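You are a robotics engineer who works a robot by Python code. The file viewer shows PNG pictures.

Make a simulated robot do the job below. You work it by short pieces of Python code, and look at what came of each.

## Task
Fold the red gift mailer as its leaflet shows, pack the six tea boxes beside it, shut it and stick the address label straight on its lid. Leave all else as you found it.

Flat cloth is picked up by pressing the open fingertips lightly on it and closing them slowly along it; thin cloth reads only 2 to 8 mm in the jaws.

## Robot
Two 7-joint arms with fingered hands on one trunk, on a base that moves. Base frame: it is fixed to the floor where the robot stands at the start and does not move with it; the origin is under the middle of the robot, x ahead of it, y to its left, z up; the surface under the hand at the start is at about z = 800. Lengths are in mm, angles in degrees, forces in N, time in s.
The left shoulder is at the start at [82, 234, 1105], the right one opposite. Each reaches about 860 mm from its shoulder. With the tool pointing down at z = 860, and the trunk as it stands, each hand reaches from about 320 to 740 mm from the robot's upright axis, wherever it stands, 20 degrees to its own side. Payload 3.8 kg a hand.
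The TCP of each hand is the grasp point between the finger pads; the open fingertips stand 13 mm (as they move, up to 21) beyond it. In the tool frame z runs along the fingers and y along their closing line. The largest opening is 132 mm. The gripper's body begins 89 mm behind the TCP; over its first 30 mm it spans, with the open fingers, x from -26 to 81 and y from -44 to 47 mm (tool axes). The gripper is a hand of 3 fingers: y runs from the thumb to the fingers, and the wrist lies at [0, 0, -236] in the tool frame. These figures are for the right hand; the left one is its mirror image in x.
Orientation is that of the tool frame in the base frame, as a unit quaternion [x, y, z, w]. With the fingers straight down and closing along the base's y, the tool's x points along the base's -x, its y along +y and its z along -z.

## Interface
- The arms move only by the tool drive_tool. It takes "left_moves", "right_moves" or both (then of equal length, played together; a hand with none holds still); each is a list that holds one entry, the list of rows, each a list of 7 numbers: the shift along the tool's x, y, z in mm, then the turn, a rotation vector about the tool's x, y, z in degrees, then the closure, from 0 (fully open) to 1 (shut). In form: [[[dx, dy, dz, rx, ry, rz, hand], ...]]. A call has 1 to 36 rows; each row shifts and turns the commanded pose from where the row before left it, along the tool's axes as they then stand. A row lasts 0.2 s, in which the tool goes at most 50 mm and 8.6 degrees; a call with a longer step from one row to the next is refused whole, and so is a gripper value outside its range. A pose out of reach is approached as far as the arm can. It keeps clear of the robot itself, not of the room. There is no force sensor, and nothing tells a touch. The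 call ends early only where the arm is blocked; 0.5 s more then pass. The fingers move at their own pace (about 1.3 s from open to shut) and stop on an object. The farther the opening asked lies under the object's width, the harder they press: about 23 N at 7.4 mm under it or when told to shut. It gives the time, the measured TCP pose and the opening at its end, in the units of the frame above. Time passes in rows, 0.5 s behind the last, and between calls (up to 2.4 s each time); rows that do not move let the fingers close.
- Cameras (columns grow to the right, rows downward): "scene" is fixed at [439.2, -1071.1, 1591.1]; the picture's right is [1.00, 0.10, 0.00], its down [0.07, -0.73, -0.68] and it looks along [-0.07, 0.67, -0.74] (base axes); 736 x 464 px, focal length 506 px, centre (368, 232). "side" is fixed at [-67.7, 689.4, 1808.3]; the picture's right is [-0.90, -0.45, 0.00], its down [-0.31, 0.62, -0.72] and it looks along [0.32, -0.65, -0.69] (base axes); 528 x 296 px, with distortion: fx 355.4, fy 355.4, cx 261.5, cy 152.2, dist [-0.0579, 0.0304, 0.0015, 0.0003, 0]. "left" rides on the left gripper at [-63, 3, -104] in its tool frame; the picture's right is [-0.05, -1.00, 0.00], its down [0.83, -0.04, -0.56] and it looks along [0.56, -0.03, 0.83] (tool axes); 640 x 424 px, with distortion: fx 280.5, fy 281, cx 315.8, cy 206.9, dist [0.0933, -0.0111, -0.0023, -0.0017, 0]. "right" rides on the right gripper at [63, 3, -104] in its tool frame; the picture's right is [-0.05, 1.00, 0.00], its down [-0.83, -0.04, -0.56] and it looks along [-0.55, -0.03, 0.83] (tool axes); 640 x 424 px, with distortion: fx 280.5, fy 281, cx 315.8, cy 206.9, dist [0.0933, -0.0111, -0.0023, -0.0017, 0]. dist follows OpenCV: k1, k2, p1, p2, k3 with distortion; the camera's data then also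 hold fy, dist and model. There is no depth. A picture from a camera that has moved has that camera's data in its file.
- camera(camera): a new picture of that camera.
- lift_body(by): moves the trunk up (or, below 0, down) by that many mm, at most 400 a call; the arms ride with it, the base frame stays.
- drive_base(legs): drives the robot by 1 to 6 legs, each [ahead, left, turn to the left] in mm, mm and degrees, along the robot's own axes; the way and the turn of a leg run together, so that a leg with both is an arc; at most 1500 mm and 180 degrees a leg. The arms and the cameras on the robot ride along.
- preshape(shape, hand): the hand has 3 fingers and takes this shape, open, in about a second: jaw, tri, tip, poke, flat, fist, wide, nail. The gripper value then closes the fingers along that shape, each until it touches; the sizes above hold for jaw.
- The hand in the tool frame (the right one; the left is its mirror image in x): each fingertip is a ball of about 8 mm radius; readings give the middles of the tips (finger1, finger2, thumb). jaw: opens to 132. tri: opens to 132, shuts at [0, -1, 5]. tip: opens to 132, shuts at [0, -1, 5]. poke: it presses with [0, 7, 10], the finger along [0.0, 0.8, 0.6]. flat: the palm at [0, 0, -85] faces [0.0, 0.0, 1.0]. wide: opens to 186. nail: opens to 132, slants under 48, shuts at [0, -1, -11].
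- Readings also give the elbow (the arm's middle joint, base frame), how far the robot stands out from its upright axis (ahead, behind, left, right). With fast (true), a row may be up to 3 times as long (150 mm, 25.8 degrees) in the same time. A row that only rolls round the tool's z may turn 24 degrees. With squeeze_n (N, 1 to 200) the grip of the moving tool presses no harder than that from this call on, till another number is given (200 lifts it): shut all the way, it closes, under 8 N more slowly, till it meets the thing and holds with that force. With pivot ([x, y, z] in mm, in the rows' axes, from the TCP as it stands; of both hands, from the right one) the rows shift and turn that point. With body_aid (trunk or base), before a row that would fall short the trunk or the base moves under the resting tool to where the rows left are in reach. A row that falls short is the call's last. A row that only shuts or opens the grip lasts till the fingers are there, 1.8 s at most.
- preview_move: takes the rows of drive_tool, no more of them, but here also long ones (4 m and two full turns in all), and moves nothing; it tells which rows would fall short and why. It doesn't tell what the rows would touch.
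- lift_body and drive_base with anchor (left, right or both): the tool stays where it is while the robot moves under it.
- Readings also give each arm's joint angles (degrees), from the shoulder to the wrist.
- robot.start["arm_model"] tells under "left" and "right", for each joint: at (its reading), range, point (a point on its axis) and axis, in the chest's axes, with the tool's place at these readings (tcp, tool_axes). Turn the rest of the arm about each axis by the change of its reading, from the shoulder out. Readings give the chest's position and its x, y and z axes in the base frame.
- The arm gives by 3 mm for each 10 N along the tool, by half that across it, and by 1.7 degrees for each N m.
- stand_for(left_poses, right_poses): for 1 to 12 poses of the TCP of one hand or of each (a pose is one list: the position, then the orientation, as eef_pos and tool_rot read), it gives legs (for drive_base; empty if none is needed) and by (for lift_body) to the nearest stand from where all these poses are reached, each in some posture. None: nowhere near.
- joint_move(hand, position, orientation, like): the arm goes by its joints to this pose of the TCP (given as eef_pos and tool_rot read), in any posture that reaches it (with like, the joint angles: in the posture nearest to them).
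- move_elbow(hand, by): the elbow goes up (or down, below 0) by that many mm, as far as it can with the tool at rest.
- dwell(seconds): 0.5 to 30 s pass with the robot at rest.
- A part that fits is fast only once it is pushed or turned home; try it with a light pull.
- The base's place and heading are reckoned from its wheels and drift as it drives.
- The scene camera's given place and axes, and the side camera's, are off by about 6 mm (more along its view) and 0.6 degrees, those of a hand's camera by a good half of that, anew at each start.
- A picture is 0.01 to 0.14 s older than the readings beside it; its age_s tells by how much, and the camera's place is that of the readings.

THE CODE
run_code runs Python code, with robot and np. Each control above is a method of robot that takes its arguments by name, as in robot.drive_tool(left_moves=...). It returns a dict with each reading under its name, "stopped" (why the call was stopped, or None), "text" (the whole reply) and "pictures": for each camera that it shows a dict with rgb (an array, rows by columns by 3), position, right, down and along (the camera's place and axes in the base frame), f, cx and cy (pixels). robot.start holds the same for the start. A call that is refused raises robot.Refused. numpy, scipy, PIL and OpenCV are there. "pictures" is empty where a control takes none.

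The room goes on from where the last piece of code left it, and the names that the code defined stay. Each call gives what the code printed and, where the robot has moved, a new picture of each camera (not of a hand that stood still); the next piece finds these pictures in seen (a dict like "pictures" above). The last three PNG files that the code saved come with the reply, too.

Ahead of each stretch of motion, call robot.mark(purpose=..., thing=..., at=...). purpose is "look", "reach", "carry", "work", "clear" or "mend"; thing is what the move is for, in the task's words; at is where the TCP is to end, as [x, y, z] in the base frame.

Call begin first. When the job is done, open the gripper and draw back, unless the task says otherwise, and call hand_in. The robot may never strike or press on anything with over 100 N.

Request:
begin()

```text
The code runs in /workdir/runs/start0.
clock: 0.0
left_eef_pos: [439.3, -21.1, 972.1]
left_tool_rot: [0.0, 1.0, 0.0, 0.0]
left_width: 131.7
left_shape: jaw
left_fingertips: [[-12.1, 73.9, 4.9], [12.2, 73.1, 5.1], [0.2, -75.0, 4.0]]
left_joint angles: [119.5, 38.1, -66.9, 98.2, -79.5, 98.3, -2.1]
left_elbow: [398.8, 270.6, 1159.2]
right_eef_pos: [278.2, -341.3, 1090.6]
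right_tool_rot: [0.001, 1.0, 0.0, 0.0]
right_width: 132.1
right_shape: jaw
right_fingertips: [[11.5, 73.4, 5.3], [-11.7, 74.1, 5.1], [-0.3, -75.6, 3.8]]
right_joint angles: [8.1, 105.6, 62.0, 124.4, -49.8, 115.2, 146.4]
right_elbow: [112.5, -547.1, 1183.3]
trunk travel left (down, up): [-394.0, 87.0]
robot x, y, heading: [0.0, -4.8, -0.1]
stands out: [526.0, 280.0, 327.0, 616.0]
chest position: [35.5, -0.8, 1096.1]
chest axes: [[0.9095, 0.0, -0.4156], [0.0, 1.0, 0.0], [0.4156, 0.0, 0.9095]]
at 0 s; pictures: scene, right, left, side
```

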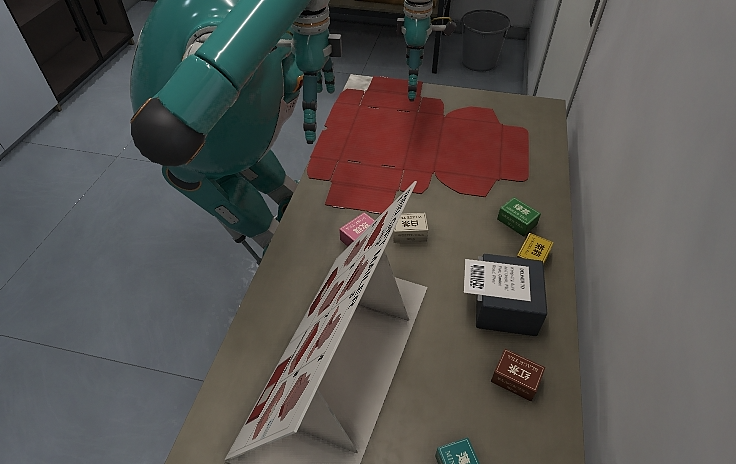

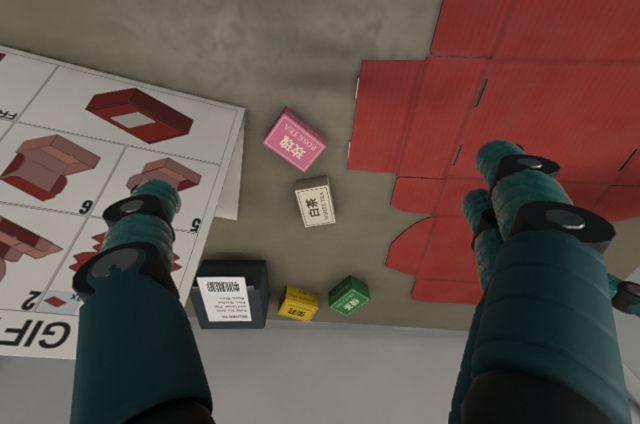

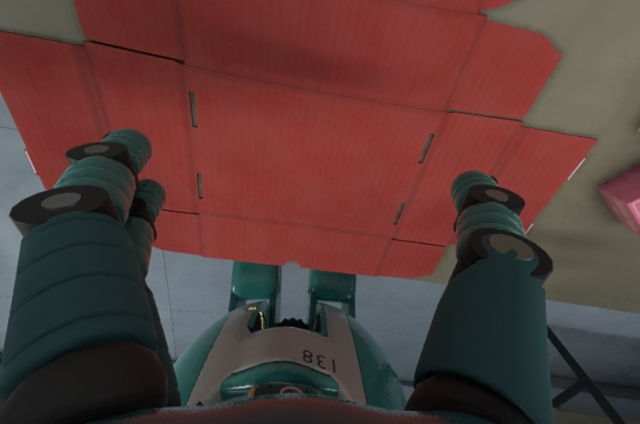

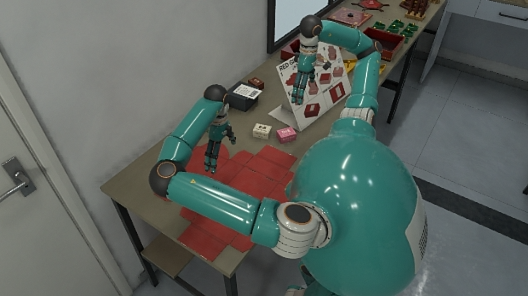

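```python
import numpy as np, cv2, os
from PIL import Image
print(robot.start.keys())
print({k:(v if k not in('pictures','text','arm_model') else '...') for k,v in robot.start.items()})
print(robot.start['arm_model'])
P=robot.start['pictures']
for k,v in P.items():
    print(k,{a:b for a,b in v.items() if a!='rgb'})
def save(name,img,scale=1,crop=None):
    im=img
    if crop is not None:
        x0,y0,x1,y1=crop; im=im[y0:y1,x0:x1]
    if scale!=1: im=cv2.resize(im,None,fx=scale,fy=scale,interpolation=cv2.INTER_CUBIC)
    Image.fromarray(np.ascontiguousarray(im).astype(np.uint8)).save(name)
save('a.png',P['scene']['rgb'],2)
save('b.png',P['right']['rgb'][::-1,::-1],2.4)
save('c.png',P['side']['rgb'],3)
```

```text
dict_keys(['stopped', 'text', 'clock', 'left_eef_pos', 'left_tool_rot', 'left_width', 'left_shape', 'left_fingertips', 'left_joint angles', 'left_elbow', 'right_eef_pos', 'right_tool_rot', 'right_width', 'right_shape', 'right_fingertips', 'right_joint angles', 'right_elbow', 'trunk travel left (down, up)', 'robot x, y, heading', 'stands out', 'chest position', 'chest axes', 'pictures', 'arm_model'])
{'stopped': None, 'text': '...', 'clock': 0.0, 'left_eef_pos': [439.3, -21.1, 972.1], 'left_tool_rot': [0.0, 1.0, 0.0, 0.0], 'left_width': 131.7, 'left_shape': 'jaw', 'left_fingertips': [[-12.1, 73.9, 4.9], [12.2, 73.1, 5.1], [0.2, -75.0, 4.0]], 'left_joint angles': [119.5, 38.1, -66.9, 98.2, -79.5, 98.3, -2.1], 'left_elbow': [398.8, 270.6, 1159.2], 'right_eef_pos': [278.2, -341.3, 1090.6], 'right_tool_rot': [0.001, 1.0, 0.0, 0.0], 'right_width': 132.1, 'right_shape': 'jaw', 'right_fingertips': [[11.5, 73.4, 5.3], [-11.7, 74.1, 5.1], [-0.3, -75.6, 3.8]], 'right_joint angles': [8.1, 105.6, 62.0, 124.4, -49.8, 115.2, 146.4], 'right_elbow': [112.5, -547.1, 1183.3], 'trunk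 travel left (down, up)': [-394.0, 87.0], 'robot x, y, heading': [0.0, -4.8, -0.1], 'stands out': [526.0, 280.0, 327.0, 616.0], 'chest position': [35.5, -0.8, 1096.1], 'chest axes': [[0.9095, 0.0, -0.4156], [0.0, 1.0, 0.0], [0.4156, 0.0, 0.9095]], 'pictures': '...', 'arm_model': '...'}
{'left': {'at': [119.49, 38.06, -66.91, 98.24, -79.49, 98.27, -2.1], 'range': [[-66.0, 170.0], [-23.0, 147.0], [-147.0, 147.0], [2.0, 144.0], [-164.0, 164.0], [-115.0, 115.0], [-172.0, 172.0]], 'point': [[20.0, 173.9, 0.0], [37.8, 233.9, 29.1], [116.4, 253.7, 81.8], [302.7, 271.1, 211.4], [324.5, 178.8, 242.2], [319.3, -21.3, 271.7], [342.2, -21.3, 221.7]], 'axis': [[0.0, -0.9553, -0.2955], [-0.4923, -0.2572, 0.8315], [-0.8133, -0.2044, -0.5448], [0.5745, -0.1339, -0.8075], [0.0253, 0.989, -0.1459], [0.9092, 0.0379, 0.4146], [-0.4149, -0.0005, 0.9099]], 'slides': [False, False, False, False, False, False, False], 'tcp': [417.4, -21.2, 56.7], 'tool_axes': [[-0.9099, -0.0013, -0.4149], [-0.0014, 1.0, -0.0001], [0.4149, 0.0005, -0.9099]]}, 'right': {'at': [8.06, 105.57, 61.99, 124.4, -49.77, 115.16, 146.41], 'range': [[-66.0, 170.0], [-23.0, 147.0], [-147.0, 147.0], [2.0, 144.0], [-164.0, 164.0], [-115.0, 115.0], [-172.0, 172.0]], 'point': [[20.0, -173.9, 0.0], [22.9, -242.9, 0.2], [23.2, -336.0, 26.2], [34.2, -545.9, 113.6], [66.7, -493.4, 191.9], [123.2, -340.9, 312.3], [146.1, -340.9, 262.3]], 'axis': [[0.0, -0.9553, 0.2955], [-0.9901, -0.0414, -0.1339], [0.004, -0.9632, 0.2686], [-0.9399, 0.0881, 0.3298], [0.2794, 0.7535, 0.5951], [-0.7568, 0.5543, -0.3465], [0.4161, -0.0004, -0.9093]], 'slides': [False, False, False, False, False, False, False], 'tcp': [221.5, -341.0, 97.4], 'tool_axes': [[-0.9093, 0.0012, -0.4161], [0.0012, 1.0, 0.0001], [0.4161, -0.0004, -0.9093]]}}
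scene {'position': array([  439.2, -1071.1,  1591.1]), 'right': array([0.9953, 0.0968, 0.    ]), 'down': array([ 0.0712, -0.7327, -0.6768]), 'along': array([-0.0655,  0.6736, -0.7362]), 'f': 505.7, 'cx': 368.0, 'cy': 232.0, 'age_s': 0.079}
right {'position': array([ 215.2, -337.5, 1194.4]), 'right': array([5.150e-02, 9.987e-01, 8.000e-04]), 'down': array([ 0.8297, -0.0433,  0.5567]), 'along': array([ 0.556 , -0.0279, -0.8308]), 'f': 280.5, 'cx': 315.8, 'cy': 206.9, 'fy': 281.0, 'dist': array([ 0.0933, -0.0111, -0.0023, -0.0017,  0.    ]), 'model': 'radial', 'age_s': 0.047}
left {'position': array([ 502.2,  -18.3, 1078.6]), 'right': array([ 5.320e-02, -9.986e-01, -8.000e-04]), 'down': array([-0.8299, -0.0448,  0.556 ]), 'along': array([-0.5552, -0.0289, -0.8312]), 'f': 280.5, 'cx': 315.8, 'cy': 206.9, 'fy': 281.0, 'dist': array([ 0.0933, -0.0111, -0.0023, -0.0017,  0.    ]), 'model': 'radial', 'age_s': 0.031}
side {'position': array([ -67.7,  689.4, 1808.3]), 'right': array([-0.8954, -0.4454,  0.    ]), 'down': array([-0.308 ,  0.6192, -0.7224]), 'along': array([ 0.3217, -0.6468, -0.6915]), 'f': 355.4, 'cx': 261.5, 'cy': 152.2, 'fy': 355.4, 'dist': array([-0.0579,  0.0304,  0.0015,  0.0003,  0.    ]), 'model': 'radial', 'age_s': 0.061}
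at 0 s; pictures: a.png, b.png, c.png
```

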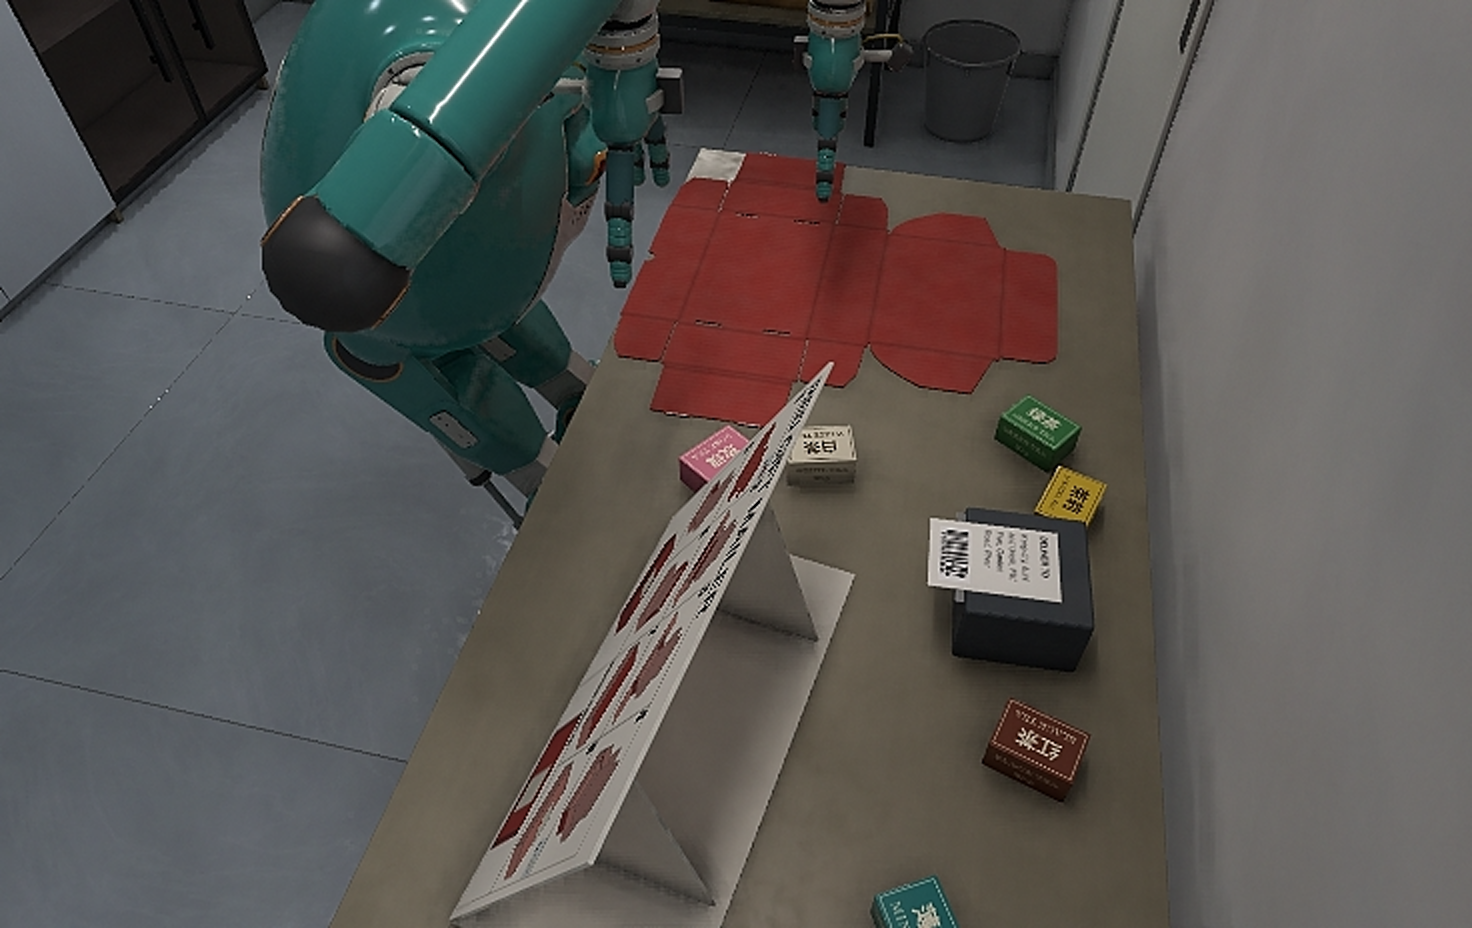

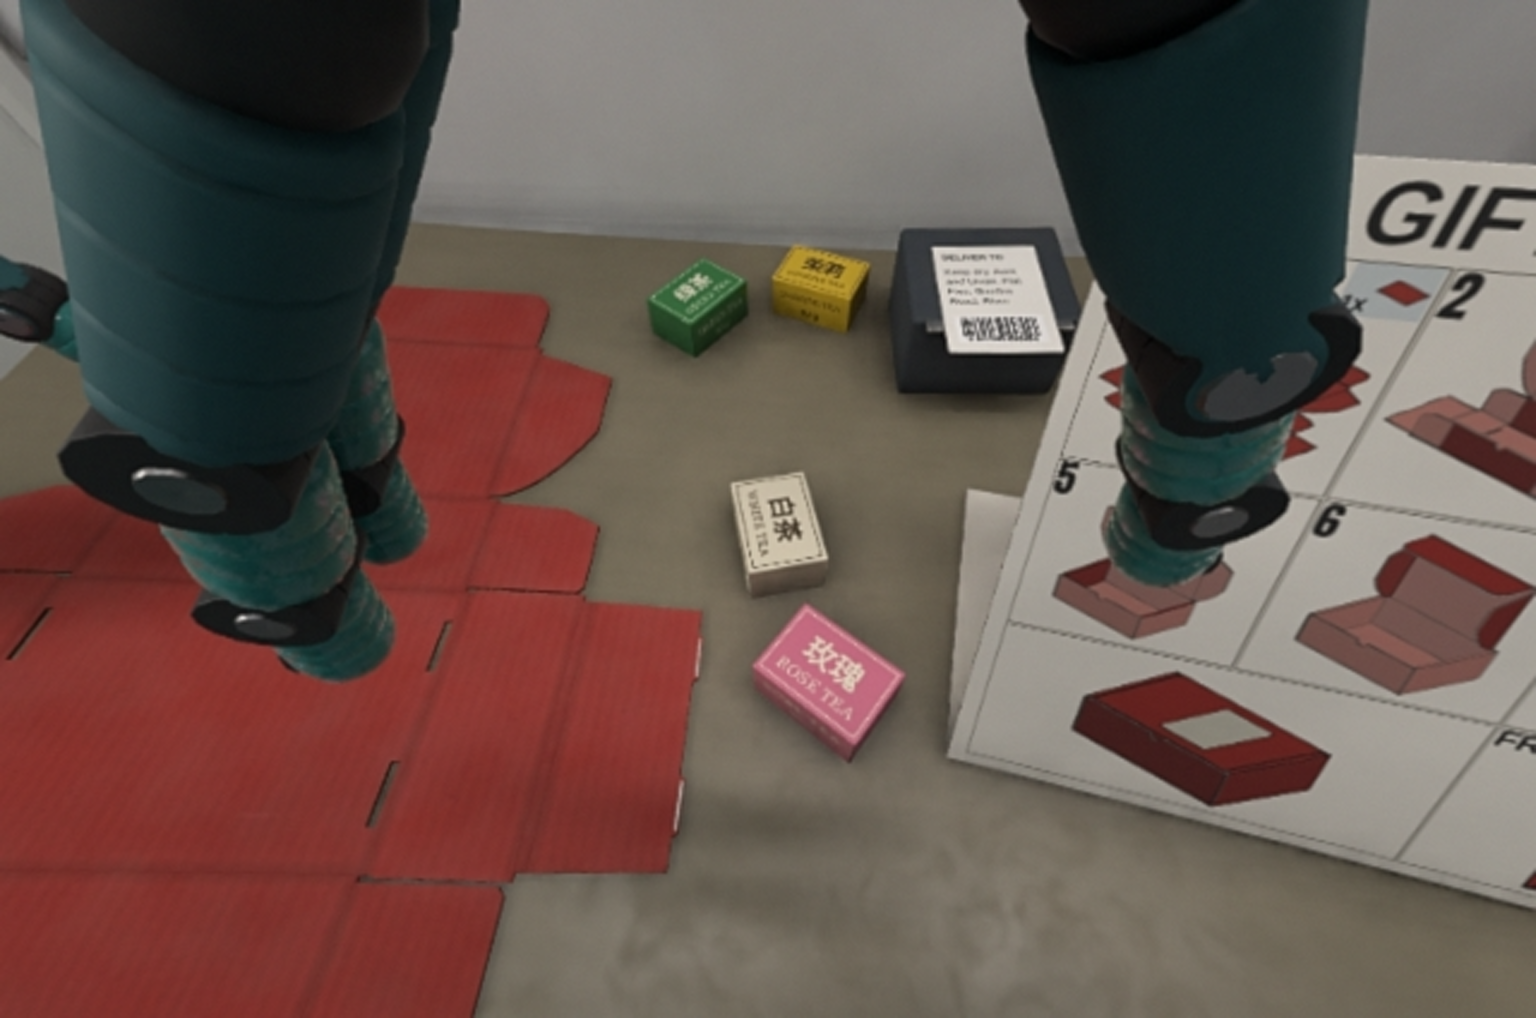

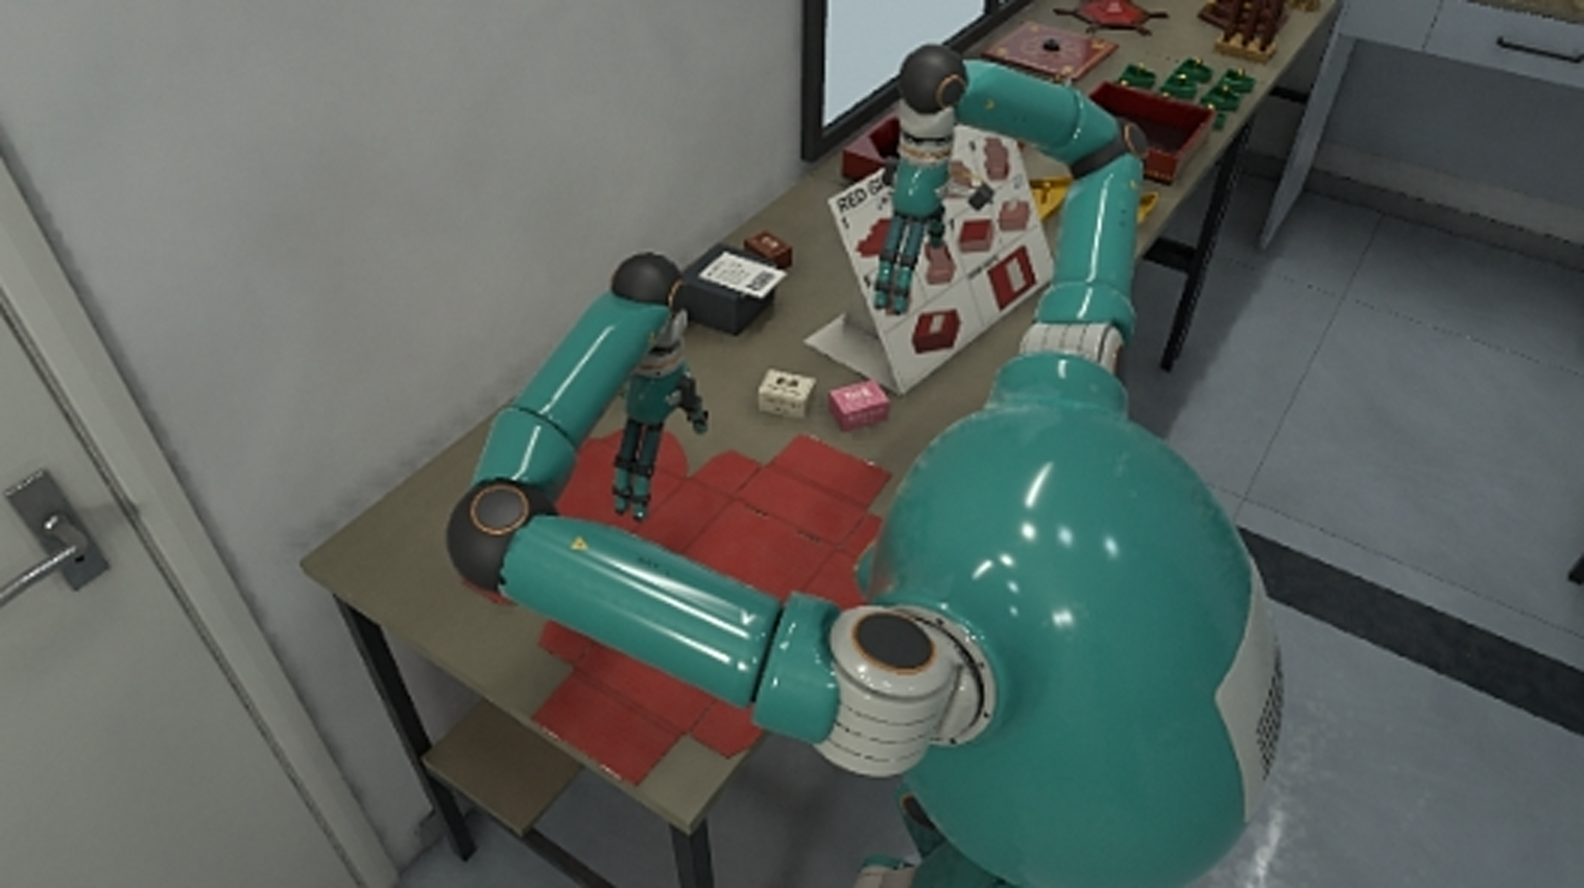

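```python
from scipy.spatial.transform import Rotation as Rot
def camK(c):
    K=np.array([[c['f'],0,c['cx']],[0,c.get('fy',c['f']),c['cy']],[0,0,1.]])
    d=np.array(c.get('dist',np.zeros(5)),float)
    R=np.array([c['right'],c['down'],c['along']],float)
    U,_,Vt=np.linalg.svd(R); R=U@Vt
    return K,d,R,np.array(c['position'],float)
def proj(c,X):
    K,d,R,p=camK(c); X=np.asarray(X,float); sh=X.shape[:-1]
    Y=(X.reshape(-1,3)-p)@R.T
    z=Y[:,2]; x=Y[:,0]/z; y=Y[:,1]/z; r2=x*x+y*y
    rad=1+d[0]*r2+d[1]*r2**2+d[4]*r2**3
    xd=x*rad+2*d[2]*x*y+d[3]*(r2+2*x*x); yd=y*rad+d[2]*(r2+2*y*y)+2*d[3]*x*y
    u=np.stack([K[0,0]*xd+K[0,2],K[1,1]*yd+K[1,2]],-1)
    u[(z<=1)|(r2>4)]=-1e4
    return u.reshape(sh+(2,))
def ray(c,uv):
    K,d,R,p=camK(c)
    n=cv2.undistortPointsIter(np.array([[uv]],float),K,d,None,None,(cv2.TERM_CRITERIA_COUNT|cv2.TERM_CRITERIA_EPS,50,1e-9))[0,0]
    v=R.T@np.array([n[0],n[1],1.]); return p,v/np.linalg.norm(v)
def onz(c,uv,z):
    p,v=ray(c,uv); return p+v*(z-p[2])/v[2]
def tri(obs):
    A=np.zeros((3,3));b=np.zeros(3)
    rs=[ray(c,uv) for c,uv in obs]
    for p,v in rs:
        M=np.eye(3)-np.outer(v,v);A+=M;b+=M@p
    X=np.linalg.solve(A,b)
    return X,[float(np.linalg.norm(np.cross(X-p,v))) for p,v in rs]
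def rect(c,x0,x1,y0,y1,z,s=1.5,grid=50):
    # top view: up = +x, left = +y
    xs=np.arange(x1,x0,-1/s); ys=np.arange(y1,y0,-1/s)
    X,Y=np.meshgrid(xs,ys,indexing='ij')
    uv=proj(c,np.stack([X,Y,np.full_like(X,z)],-1)).astype(np.float32)
    im=cv2.remap(np.ascontiguousarray(c['rgb']),uv[...,0],uv[...,1],cv2.INTER_CUBIC)
    if grid:
        for x in np.arange(np.ceil(x0/grid)*grid,x1,grid):
            r=int(round((x1-x)*s)); cv2.line(im,(0,r),(12,r),(255,255,0),1); cv2.putText(im,str(int(x)),(14,r+4),0,0.4,(255,255,0),1)
            for y in np.arange(np.ceil(y0/grid)*grid,y1,grid):
                cc=int(round((y1-y)*s)); cv2.drawMarker(im,(cc,r),(0,255,255),cv2.MARKER_CROSS,5,1)
        for y in np.arange(np.ceil(y0/grid)*grid,y1,grid):
            cc=int(round((y1-y)*s)); cv2.putText(im,str(int(y)),(cc-14,12),0,0.4,(255,255,0),1)
    return im
save('a.png',rect(P['scene'],100,800,-850,350,800,1.3))
save('b.png',rect(P['right'],100,800,-600,350,800,1.6))
save('c.png',rect(P['left'],100,600,-350,350,800,2))
```

```text
at 0 s; pictures: a.png, b.png, c.png
```

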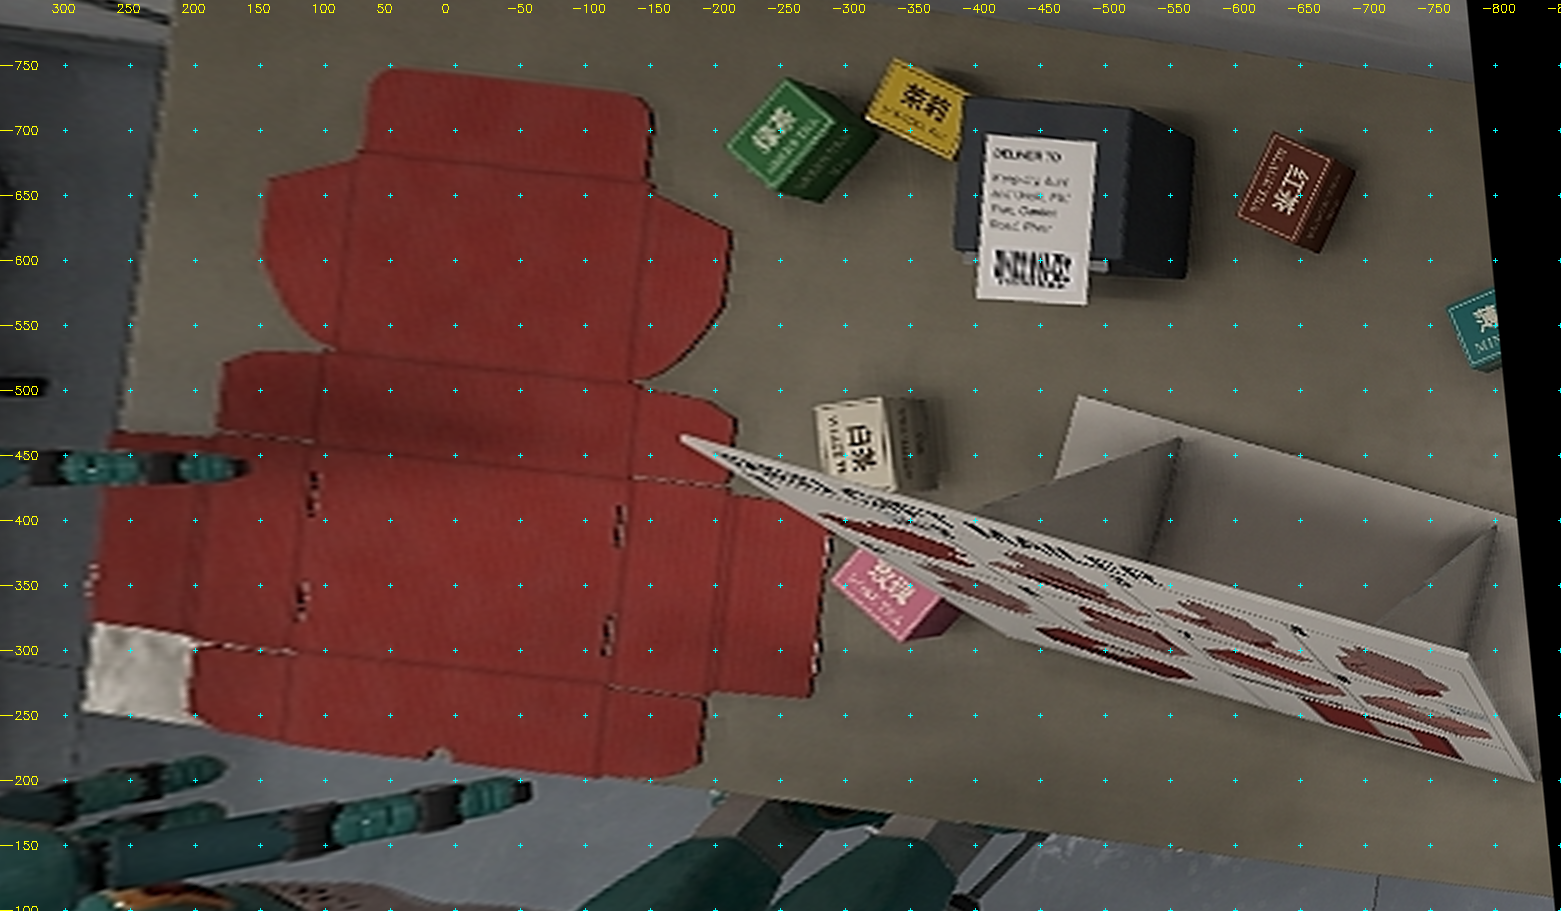

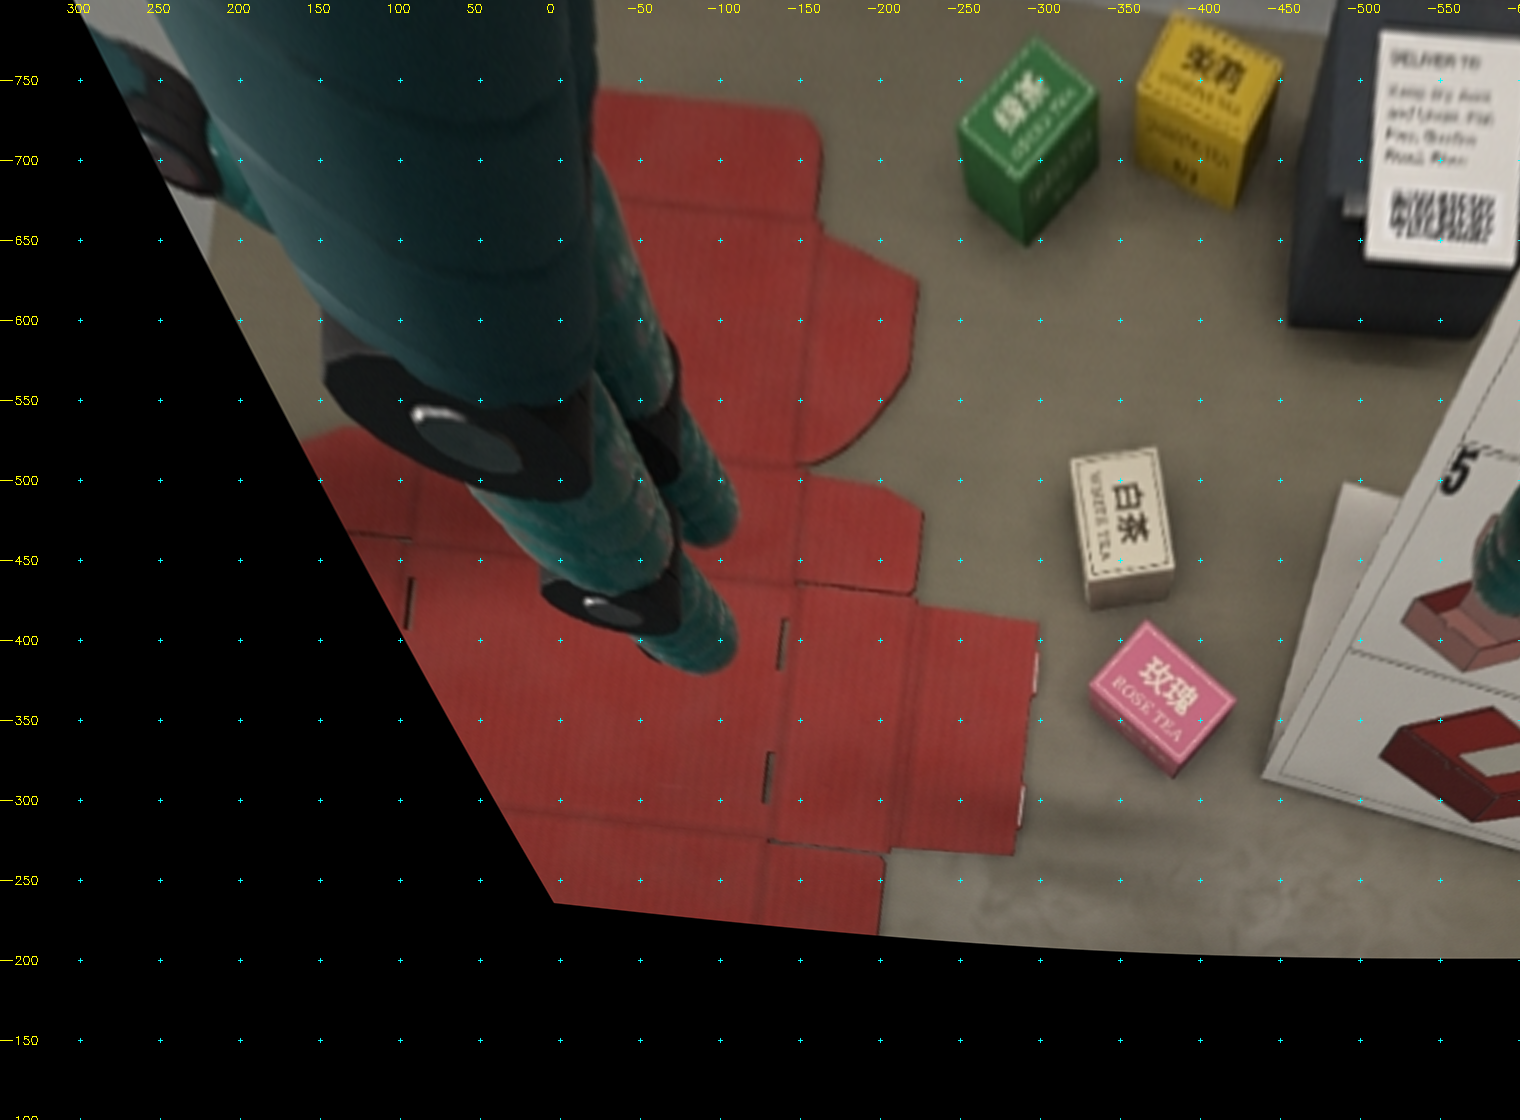

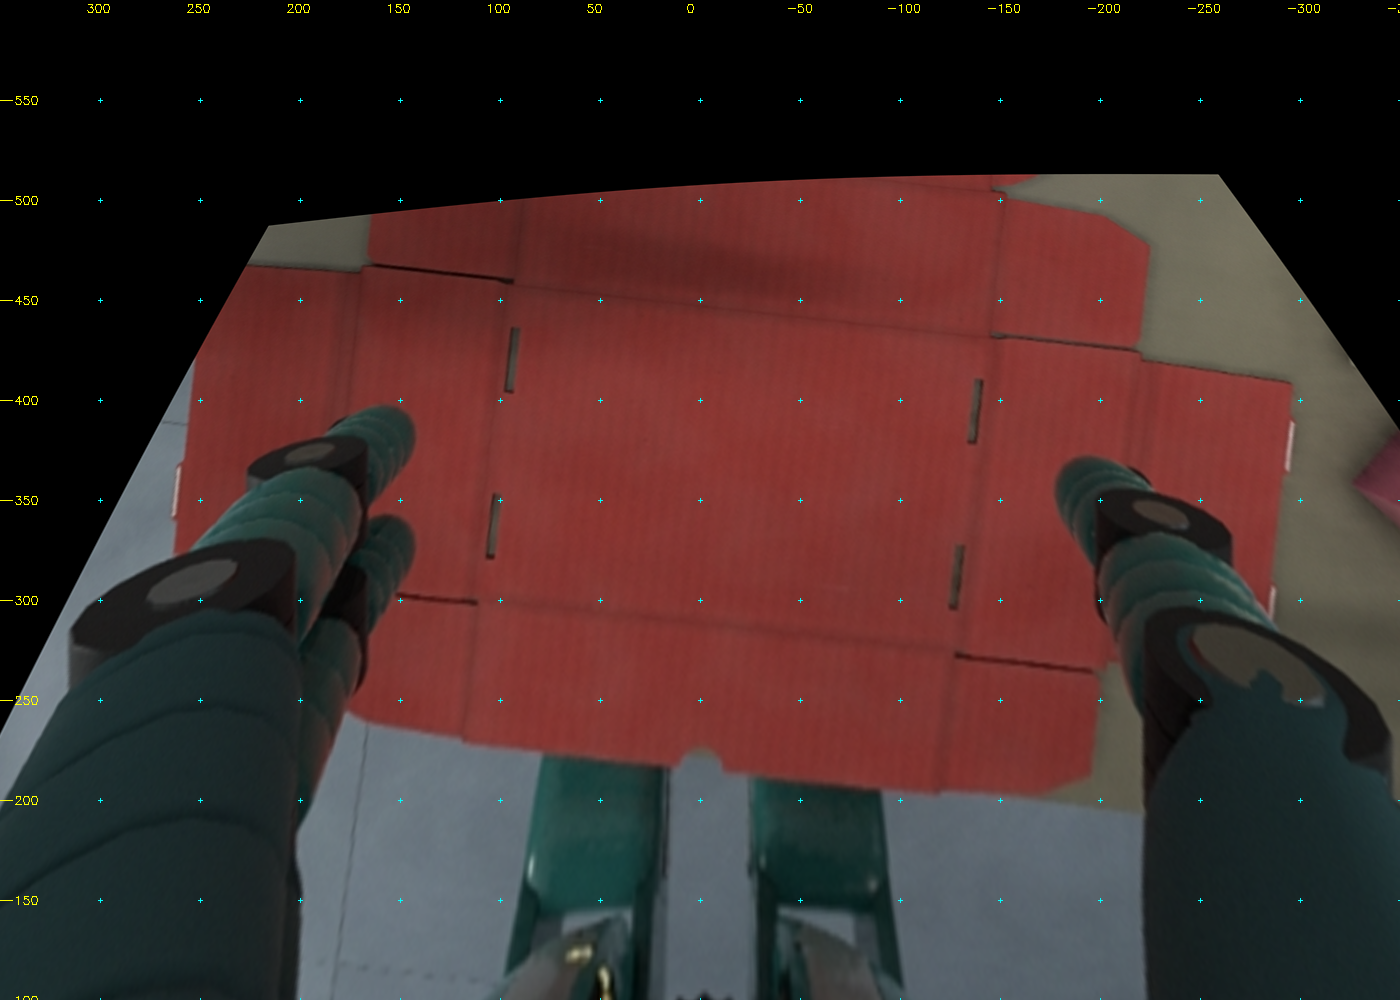

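```python
def zoom(c,x0,y0,x1,y1,s,step=10,pts=None,gamma=1.0):
    im=c['rgb'][y0:y1,x0:x1]
    im=cv2.resize(im,None,fx=s,fy=s,interpolation=cv2.INTER_CUBIC)
    if gamma!=1: im=(255*(im/255.)**gamma).astype(np.uint8)
    im=np.ascontiguousarray(im)
    for x in range(int(np.ceil(x0/step)*step),x1,step):
        u=int((x-x0+0.5)*s); cv2.line(im,(u,0),(u,6),(255,255,0),1)
        if x%(2*step)==0: cv2.putText(im,str(x),(u-12,18),0,0.4,(255,255,0),1)
    for y in range(int(np.ceil(y0/step)*step),y1,step):
        v=int((y-y0+0.5)*s); cv2.line(im,(0,v),(6,v),(255,255,0),1)
        if y%(2*step)==0: cv2.putText(im,str(y),(8,v+4),0,0.4,(255,255,0),1)
    if pts is not None:
        for p in pts:
            cv2.drawMarker(im,(int((p[0]-x0+0.5)*s),int((p[1]-y0+0.5)*s)),(0,255,0),cv2.MARKER_CROSS,9,1)
    return im
save('a.png',zoom(P['scene'],295,60,575,250,5,gamma=0.7))
save('b.png',zoom(P['right'],330,0,640,320,4,gamma=0.7))
save('c.png',zoom(P['left'],0,0,640,320,2.4,20,gamma=0.8))
```

```text
at 0 s; pictures: a.png, b.png, c.png
```

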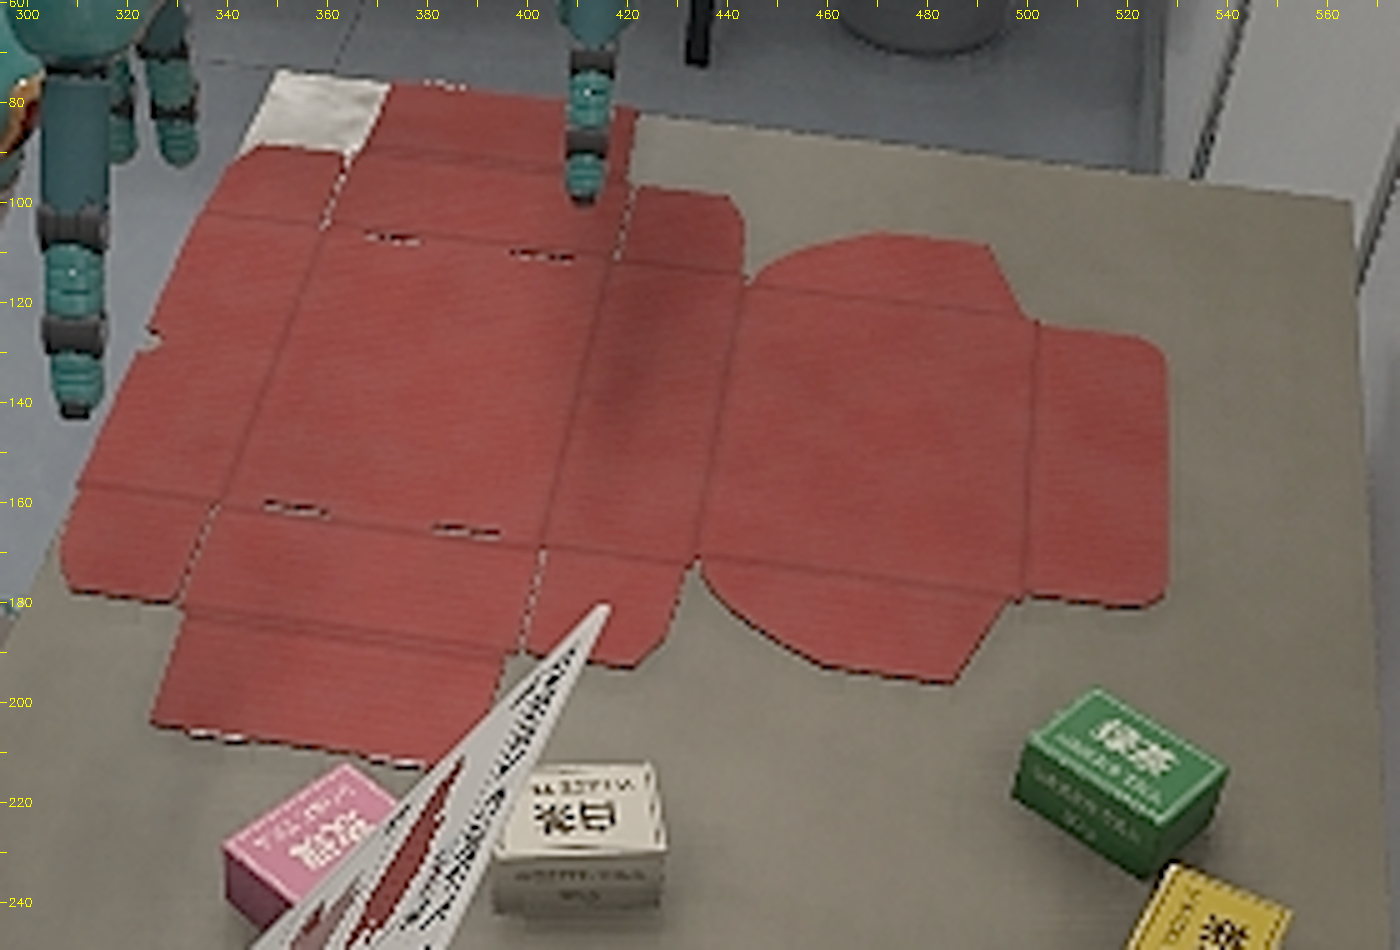

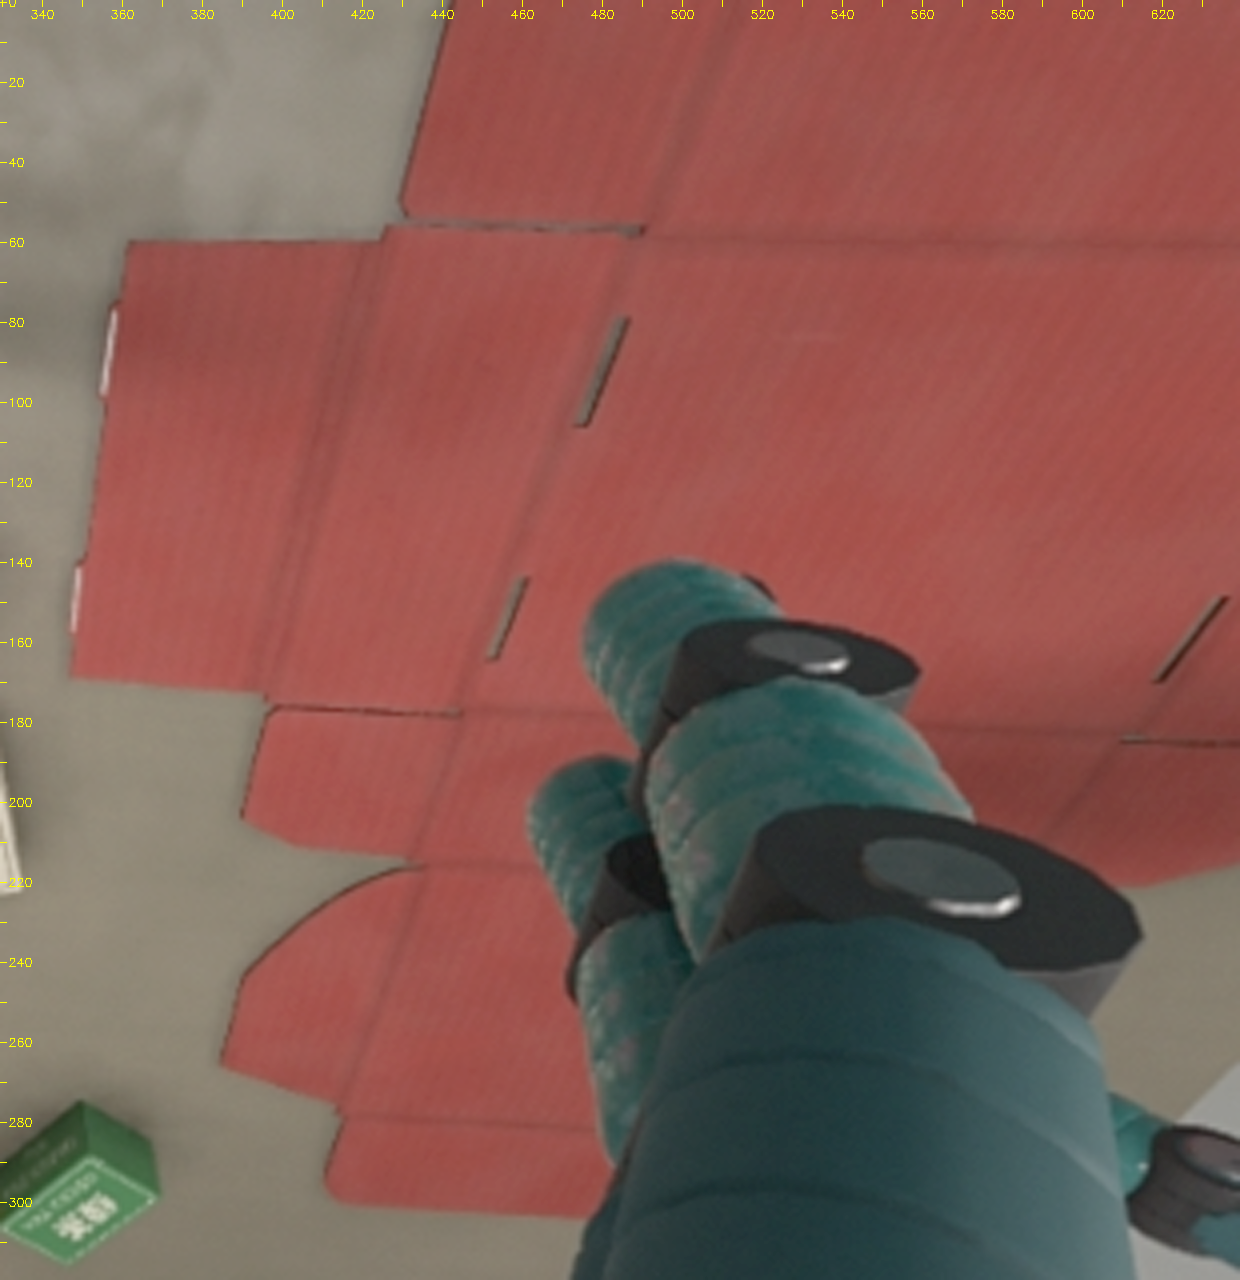

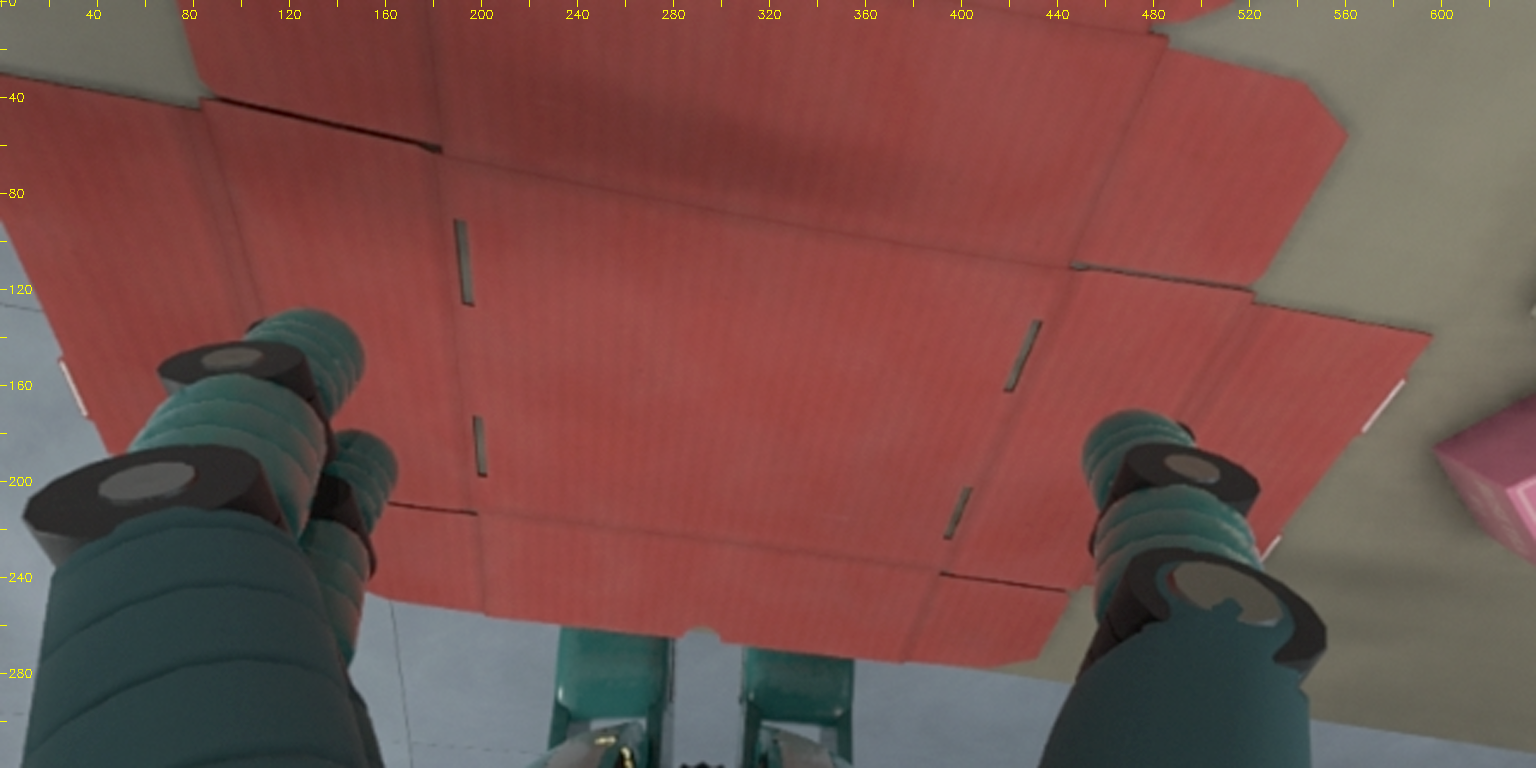

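```python
def zp(X,Y,x0,y0,s): return (x0+X/s-0.5,y0+Y/s-0.5)
R_=lambda X,Y:(P['right'],zp(X,Y,330,0,4))
L_=lambda X,Y:(P['left'],zp(X,Y,0,0,2.4))
S_=lambda X,Y:(P['scene'],zp(X,Y,295,60,5))
F={'Rslot1near':[R_(625,319),L_(949,538),S_(263,507)],
'Rslot1far':[R_(580,425),L_(966,488),S_(328,514)],
'Rslot2near':[R_(524,578),L_(1009,390),S_(434,527)],
'Rslot2far':[R_(492,659),L_(1037,321),S_(500,535)],
'Lslot2near':[R_(1223,597),L_(468,305),S_(511,252)],
'Lslot2far':[R_(1158,682),L_(460,220),S_(573,259)],
'Rinnerfar':[R_(70,678),L_(1433,335)],
'earBR':[R_(241,817),L_(1348,135),S_(635,667)],
'baseFR':[R_(647,233),L_(940,574),S_(220,503)],
'baseBL':[R_(1120,739),L_(441,149),S_(617,260)],
'Rinnernear':[R_(129,241),S_(151,724)],
'dustR':[R_(220,1064),S_(955,684)],
}
for k,v in F.items():
    print(k,[np.round(tri(v[:2])[0],1),np.round(tri(v[:2])[1],1)], np.round(tri(v)[0],1),np.round(tri(v)[1],1))
```

```text
Rslot1near [array([ 297.8, -127.3,  800.8]), array([0.9, 0.9])] [ 297.6 -126.7  803.9] [2.7 1.6 3. ]
Rslot1far [array([ 328.5, -130.3,  799.5]), array([2., 2.])] [ 328.8 -129.3  803.6] [4.2 1.8 3.4]
Rslot2near [array([ 380.5, -136.4,  800.6]), array([1.2, 1.2])] [ 380.5 -135.3  804.8] [3.6 1.5 3.2]
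Rslot2far [array([ 411.6, -139.9,  800.3]), array([1.6, 1.6])] [ 411.7 -138.6  804.9] [4.2 1.6 3.4]
Lslot2near [array([405.5,  94.3, 802.3]), array([0.8, 0.8])] [404.9  92.8 807.6] [3.6 1.8 4.1]
Lslot2far [array([437.4,  90.9, 802.3]), array([0.6, 0.6])] [437.1  89.3 807.9] [3.7 1.2 3.8]
Rinnerfar [array([ 409.8, -297.8,  799.4]), array([2., 2.])] [ 409.8 -297.8  799.4] [2. 2.]
earBR [array([ 478.5, -226.1,  799.3]), array([1.4, 1.4])] [ 477.9 -223.8  804. ] [4.1 2.  3.4]
baseFR [array([ 274.4, -127.8,  800.9]), array([1.5, 1.5])] [ 275.3 -126.9  804.5] [3.6 1.4 3.1]
baseBL [array([460.8,  91.9, 801.7]), array([1.4, 1.4])] [460.3  90.  808. ] [4.5 0.8 4. ]
Rinnernear [array([ 265.4, -284. ,  810.4]), array([1.3, 1.3])] [ 265.4 -284.   810.4] [1.3 1.3]
dustR [array([ 620. , -223.6,  807.2]), array([3.3, 3.3])] [ 620.  -223.6  807.2] [3.3 3.3]
at 0 s; pictures: none, as the robot has not moved
```

```python
from scipy.spatial.transform import Slerp
X,e=tri([(P['scene'],(415.5,180.5)),(P['side'],(276,66.3))]);print('leaflet top-left',X,e)
print(onz(P['scene'],(225,459),800),onz(P['right'],(244.5,108.5),800))
ST=dict(robot.start)
CMD={h:[np.array(ST[h+'_eef_pos'],float),Rot.from_quat(ST[h+'_tool_rot']),0.0] for h in('left','right')}
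def unit(v): v=np.array(v,float); return v/np.linalg.norm(v)
def RZY(z,y):
    z=unit(z); y=np.array(y,float); y=unit(y-z*(y@z)); return Rot.from_matrix(np.stack([np.cross(y,z),y,z],1))
def Rz(a): return Rot.from_euler('z',a,degrees=True)
def Rx(a): return Rot.from_euler('x',a,degrees=True)
def Ry(a): return Rot.from_euler('y',a,degrees=True)
DOWN=Rot.from_quat([0,1,0,0])
def expand(start,wps,v=40,w=8.0):
    # wps: (pos,rot,closure[,n]) ; None keeps. returns list of poses, one a row
    p,R,c=start; out=[]
    for wp in wps:
        p2=p if wp[0] is None else np.array(wp[0],float); R2=R if wp[1] is None else wp[1]; c2=c if wp[2] is None else wp[2]
        rv=(R.inv()*R2).as_rotvec(); ang=np.degrees(np.linalg.norm(rv))
        nmin=max(1,int(np.ceil(np.linalg.norm(p2-p)/49.5)),int(np.ceil(ang/8.5)))
        n=max(nmin,wp[3]) if len(wp)>3 and wp[3] else max(1,int(np.ceil(np.linalg.norm(p2-p)/v)),int(np.ceil(ang/w)))
        for i in range(1,n+1):
            t=i/n; out.append((p+(p2-p)*t,R*Rot.from_rotvec(rv*t),c+(c2-c)*t))
        p,R,c=p2,R2,c2
    return out
def torows(start,poses):
    p,R,c=start; rows=[]
    for p2,R2,c2 in poses:
        rows.append([float(x) for x in list(R.inv().apply(p2-p))+list(np.degrees((R.inv()*R2).as_rotvec()))+[min(1,max(0,c2))]]); p,R=p2,R2
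    return rows
def brief(r,hands=('left','right')):
    for h in hands:
        p=np.array(r[h+'_eef_pos']);R=Rot.from_quat(r[h+'_tool_rot'])
        print(h,'pos',p,'err',np.round(p-CMD[h][0],1),'rot err',np.round(np.degrees((R*CMD[h][1].inv()).as_rotvec()),1),'w',r[h+'_width'],'J',r[h+'_joint angles'],'elb',r[h+'_elbow'])
    print('t',r['clock'],'stopped',r['stopped'])
def sync(r,hands=('left','right')):
    for h in hands: CMD[h][0]=np.array(r[h+'_eef_pos'],float); CMD[h][1]=Rot.from_quat(r[h+'_tool_rot'])
def build(left=None,right=None,v=40,w=8.0):
    ps={h:expand(CMD[h],wp,v,w) for h,wp in(('left',left),('right',right)) if wp}
    n=max(len(x) for x in ps.values())
    for h in ps: ps[h]+= [ps[h][-1]]*(n-len(ps[h]))
    return ps,n
def preview(left=None,right=None,v=40,w=8.0):
    ps,n=build(left,right,v,w); print('rows',n)
    k=int(np.ceil(n/36))
    kw={h+'_moves':[torows(CMD[h],ps[h][::-1][::k][::-1])] for h in ps}
    r=robot.preview_move(**kw); print(r['text']); return r
def go(left=None,right=None,v=40,w=8.0,quiet=False,**opt):
    global ST
    ps,n=build(left,right,v,w)
    for i in range(0,n,36):
        kw={h+'_moves':[torows(CMD[h],ps[h][i:i+36])] for h in ps}
        r=robot.drive_tool(**kw,**opt); ST=r
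        for h in ps: CMD[h]=list(ps[h][i:i+36][-1])
        if r['stopped']:
            print('STOPPED',r['text']); brief(r,ps.keys()); sync(r,ps.keys()); return r
    if not quiet: brief(r,ps.keys())
    return r
Rlook=Rz(-16)*Ry(-20)*DOWN
print(Rlook.as_matrix())
preview(right=[([110,-585,1085],Rlook,0)]);
```

```text
leaflet top-left [ 452.06595927 -480.00148896 1068.54702572] [3.5845826649219674, 3.5845826649218937]
[ 199.59545391 -829.70145163  800.        ] [ 314.8823871  -438.58496008  800.        ]
[[-0.90329052  0.27563736  0.32877086]
 [ 0.25901439  0.9612617  -0.09427353]
 [-0.34202014  0.         -0.93969262]]
rows 8
every row is in reach
right fingertips at the last pose, as now bent (base frame): [[120.0, -511.0, 1077.0], [142.0, -517.0, 1085.0], [90.0, -657.0, 1082.0]]
at 0 s; pictures: scene, side
```

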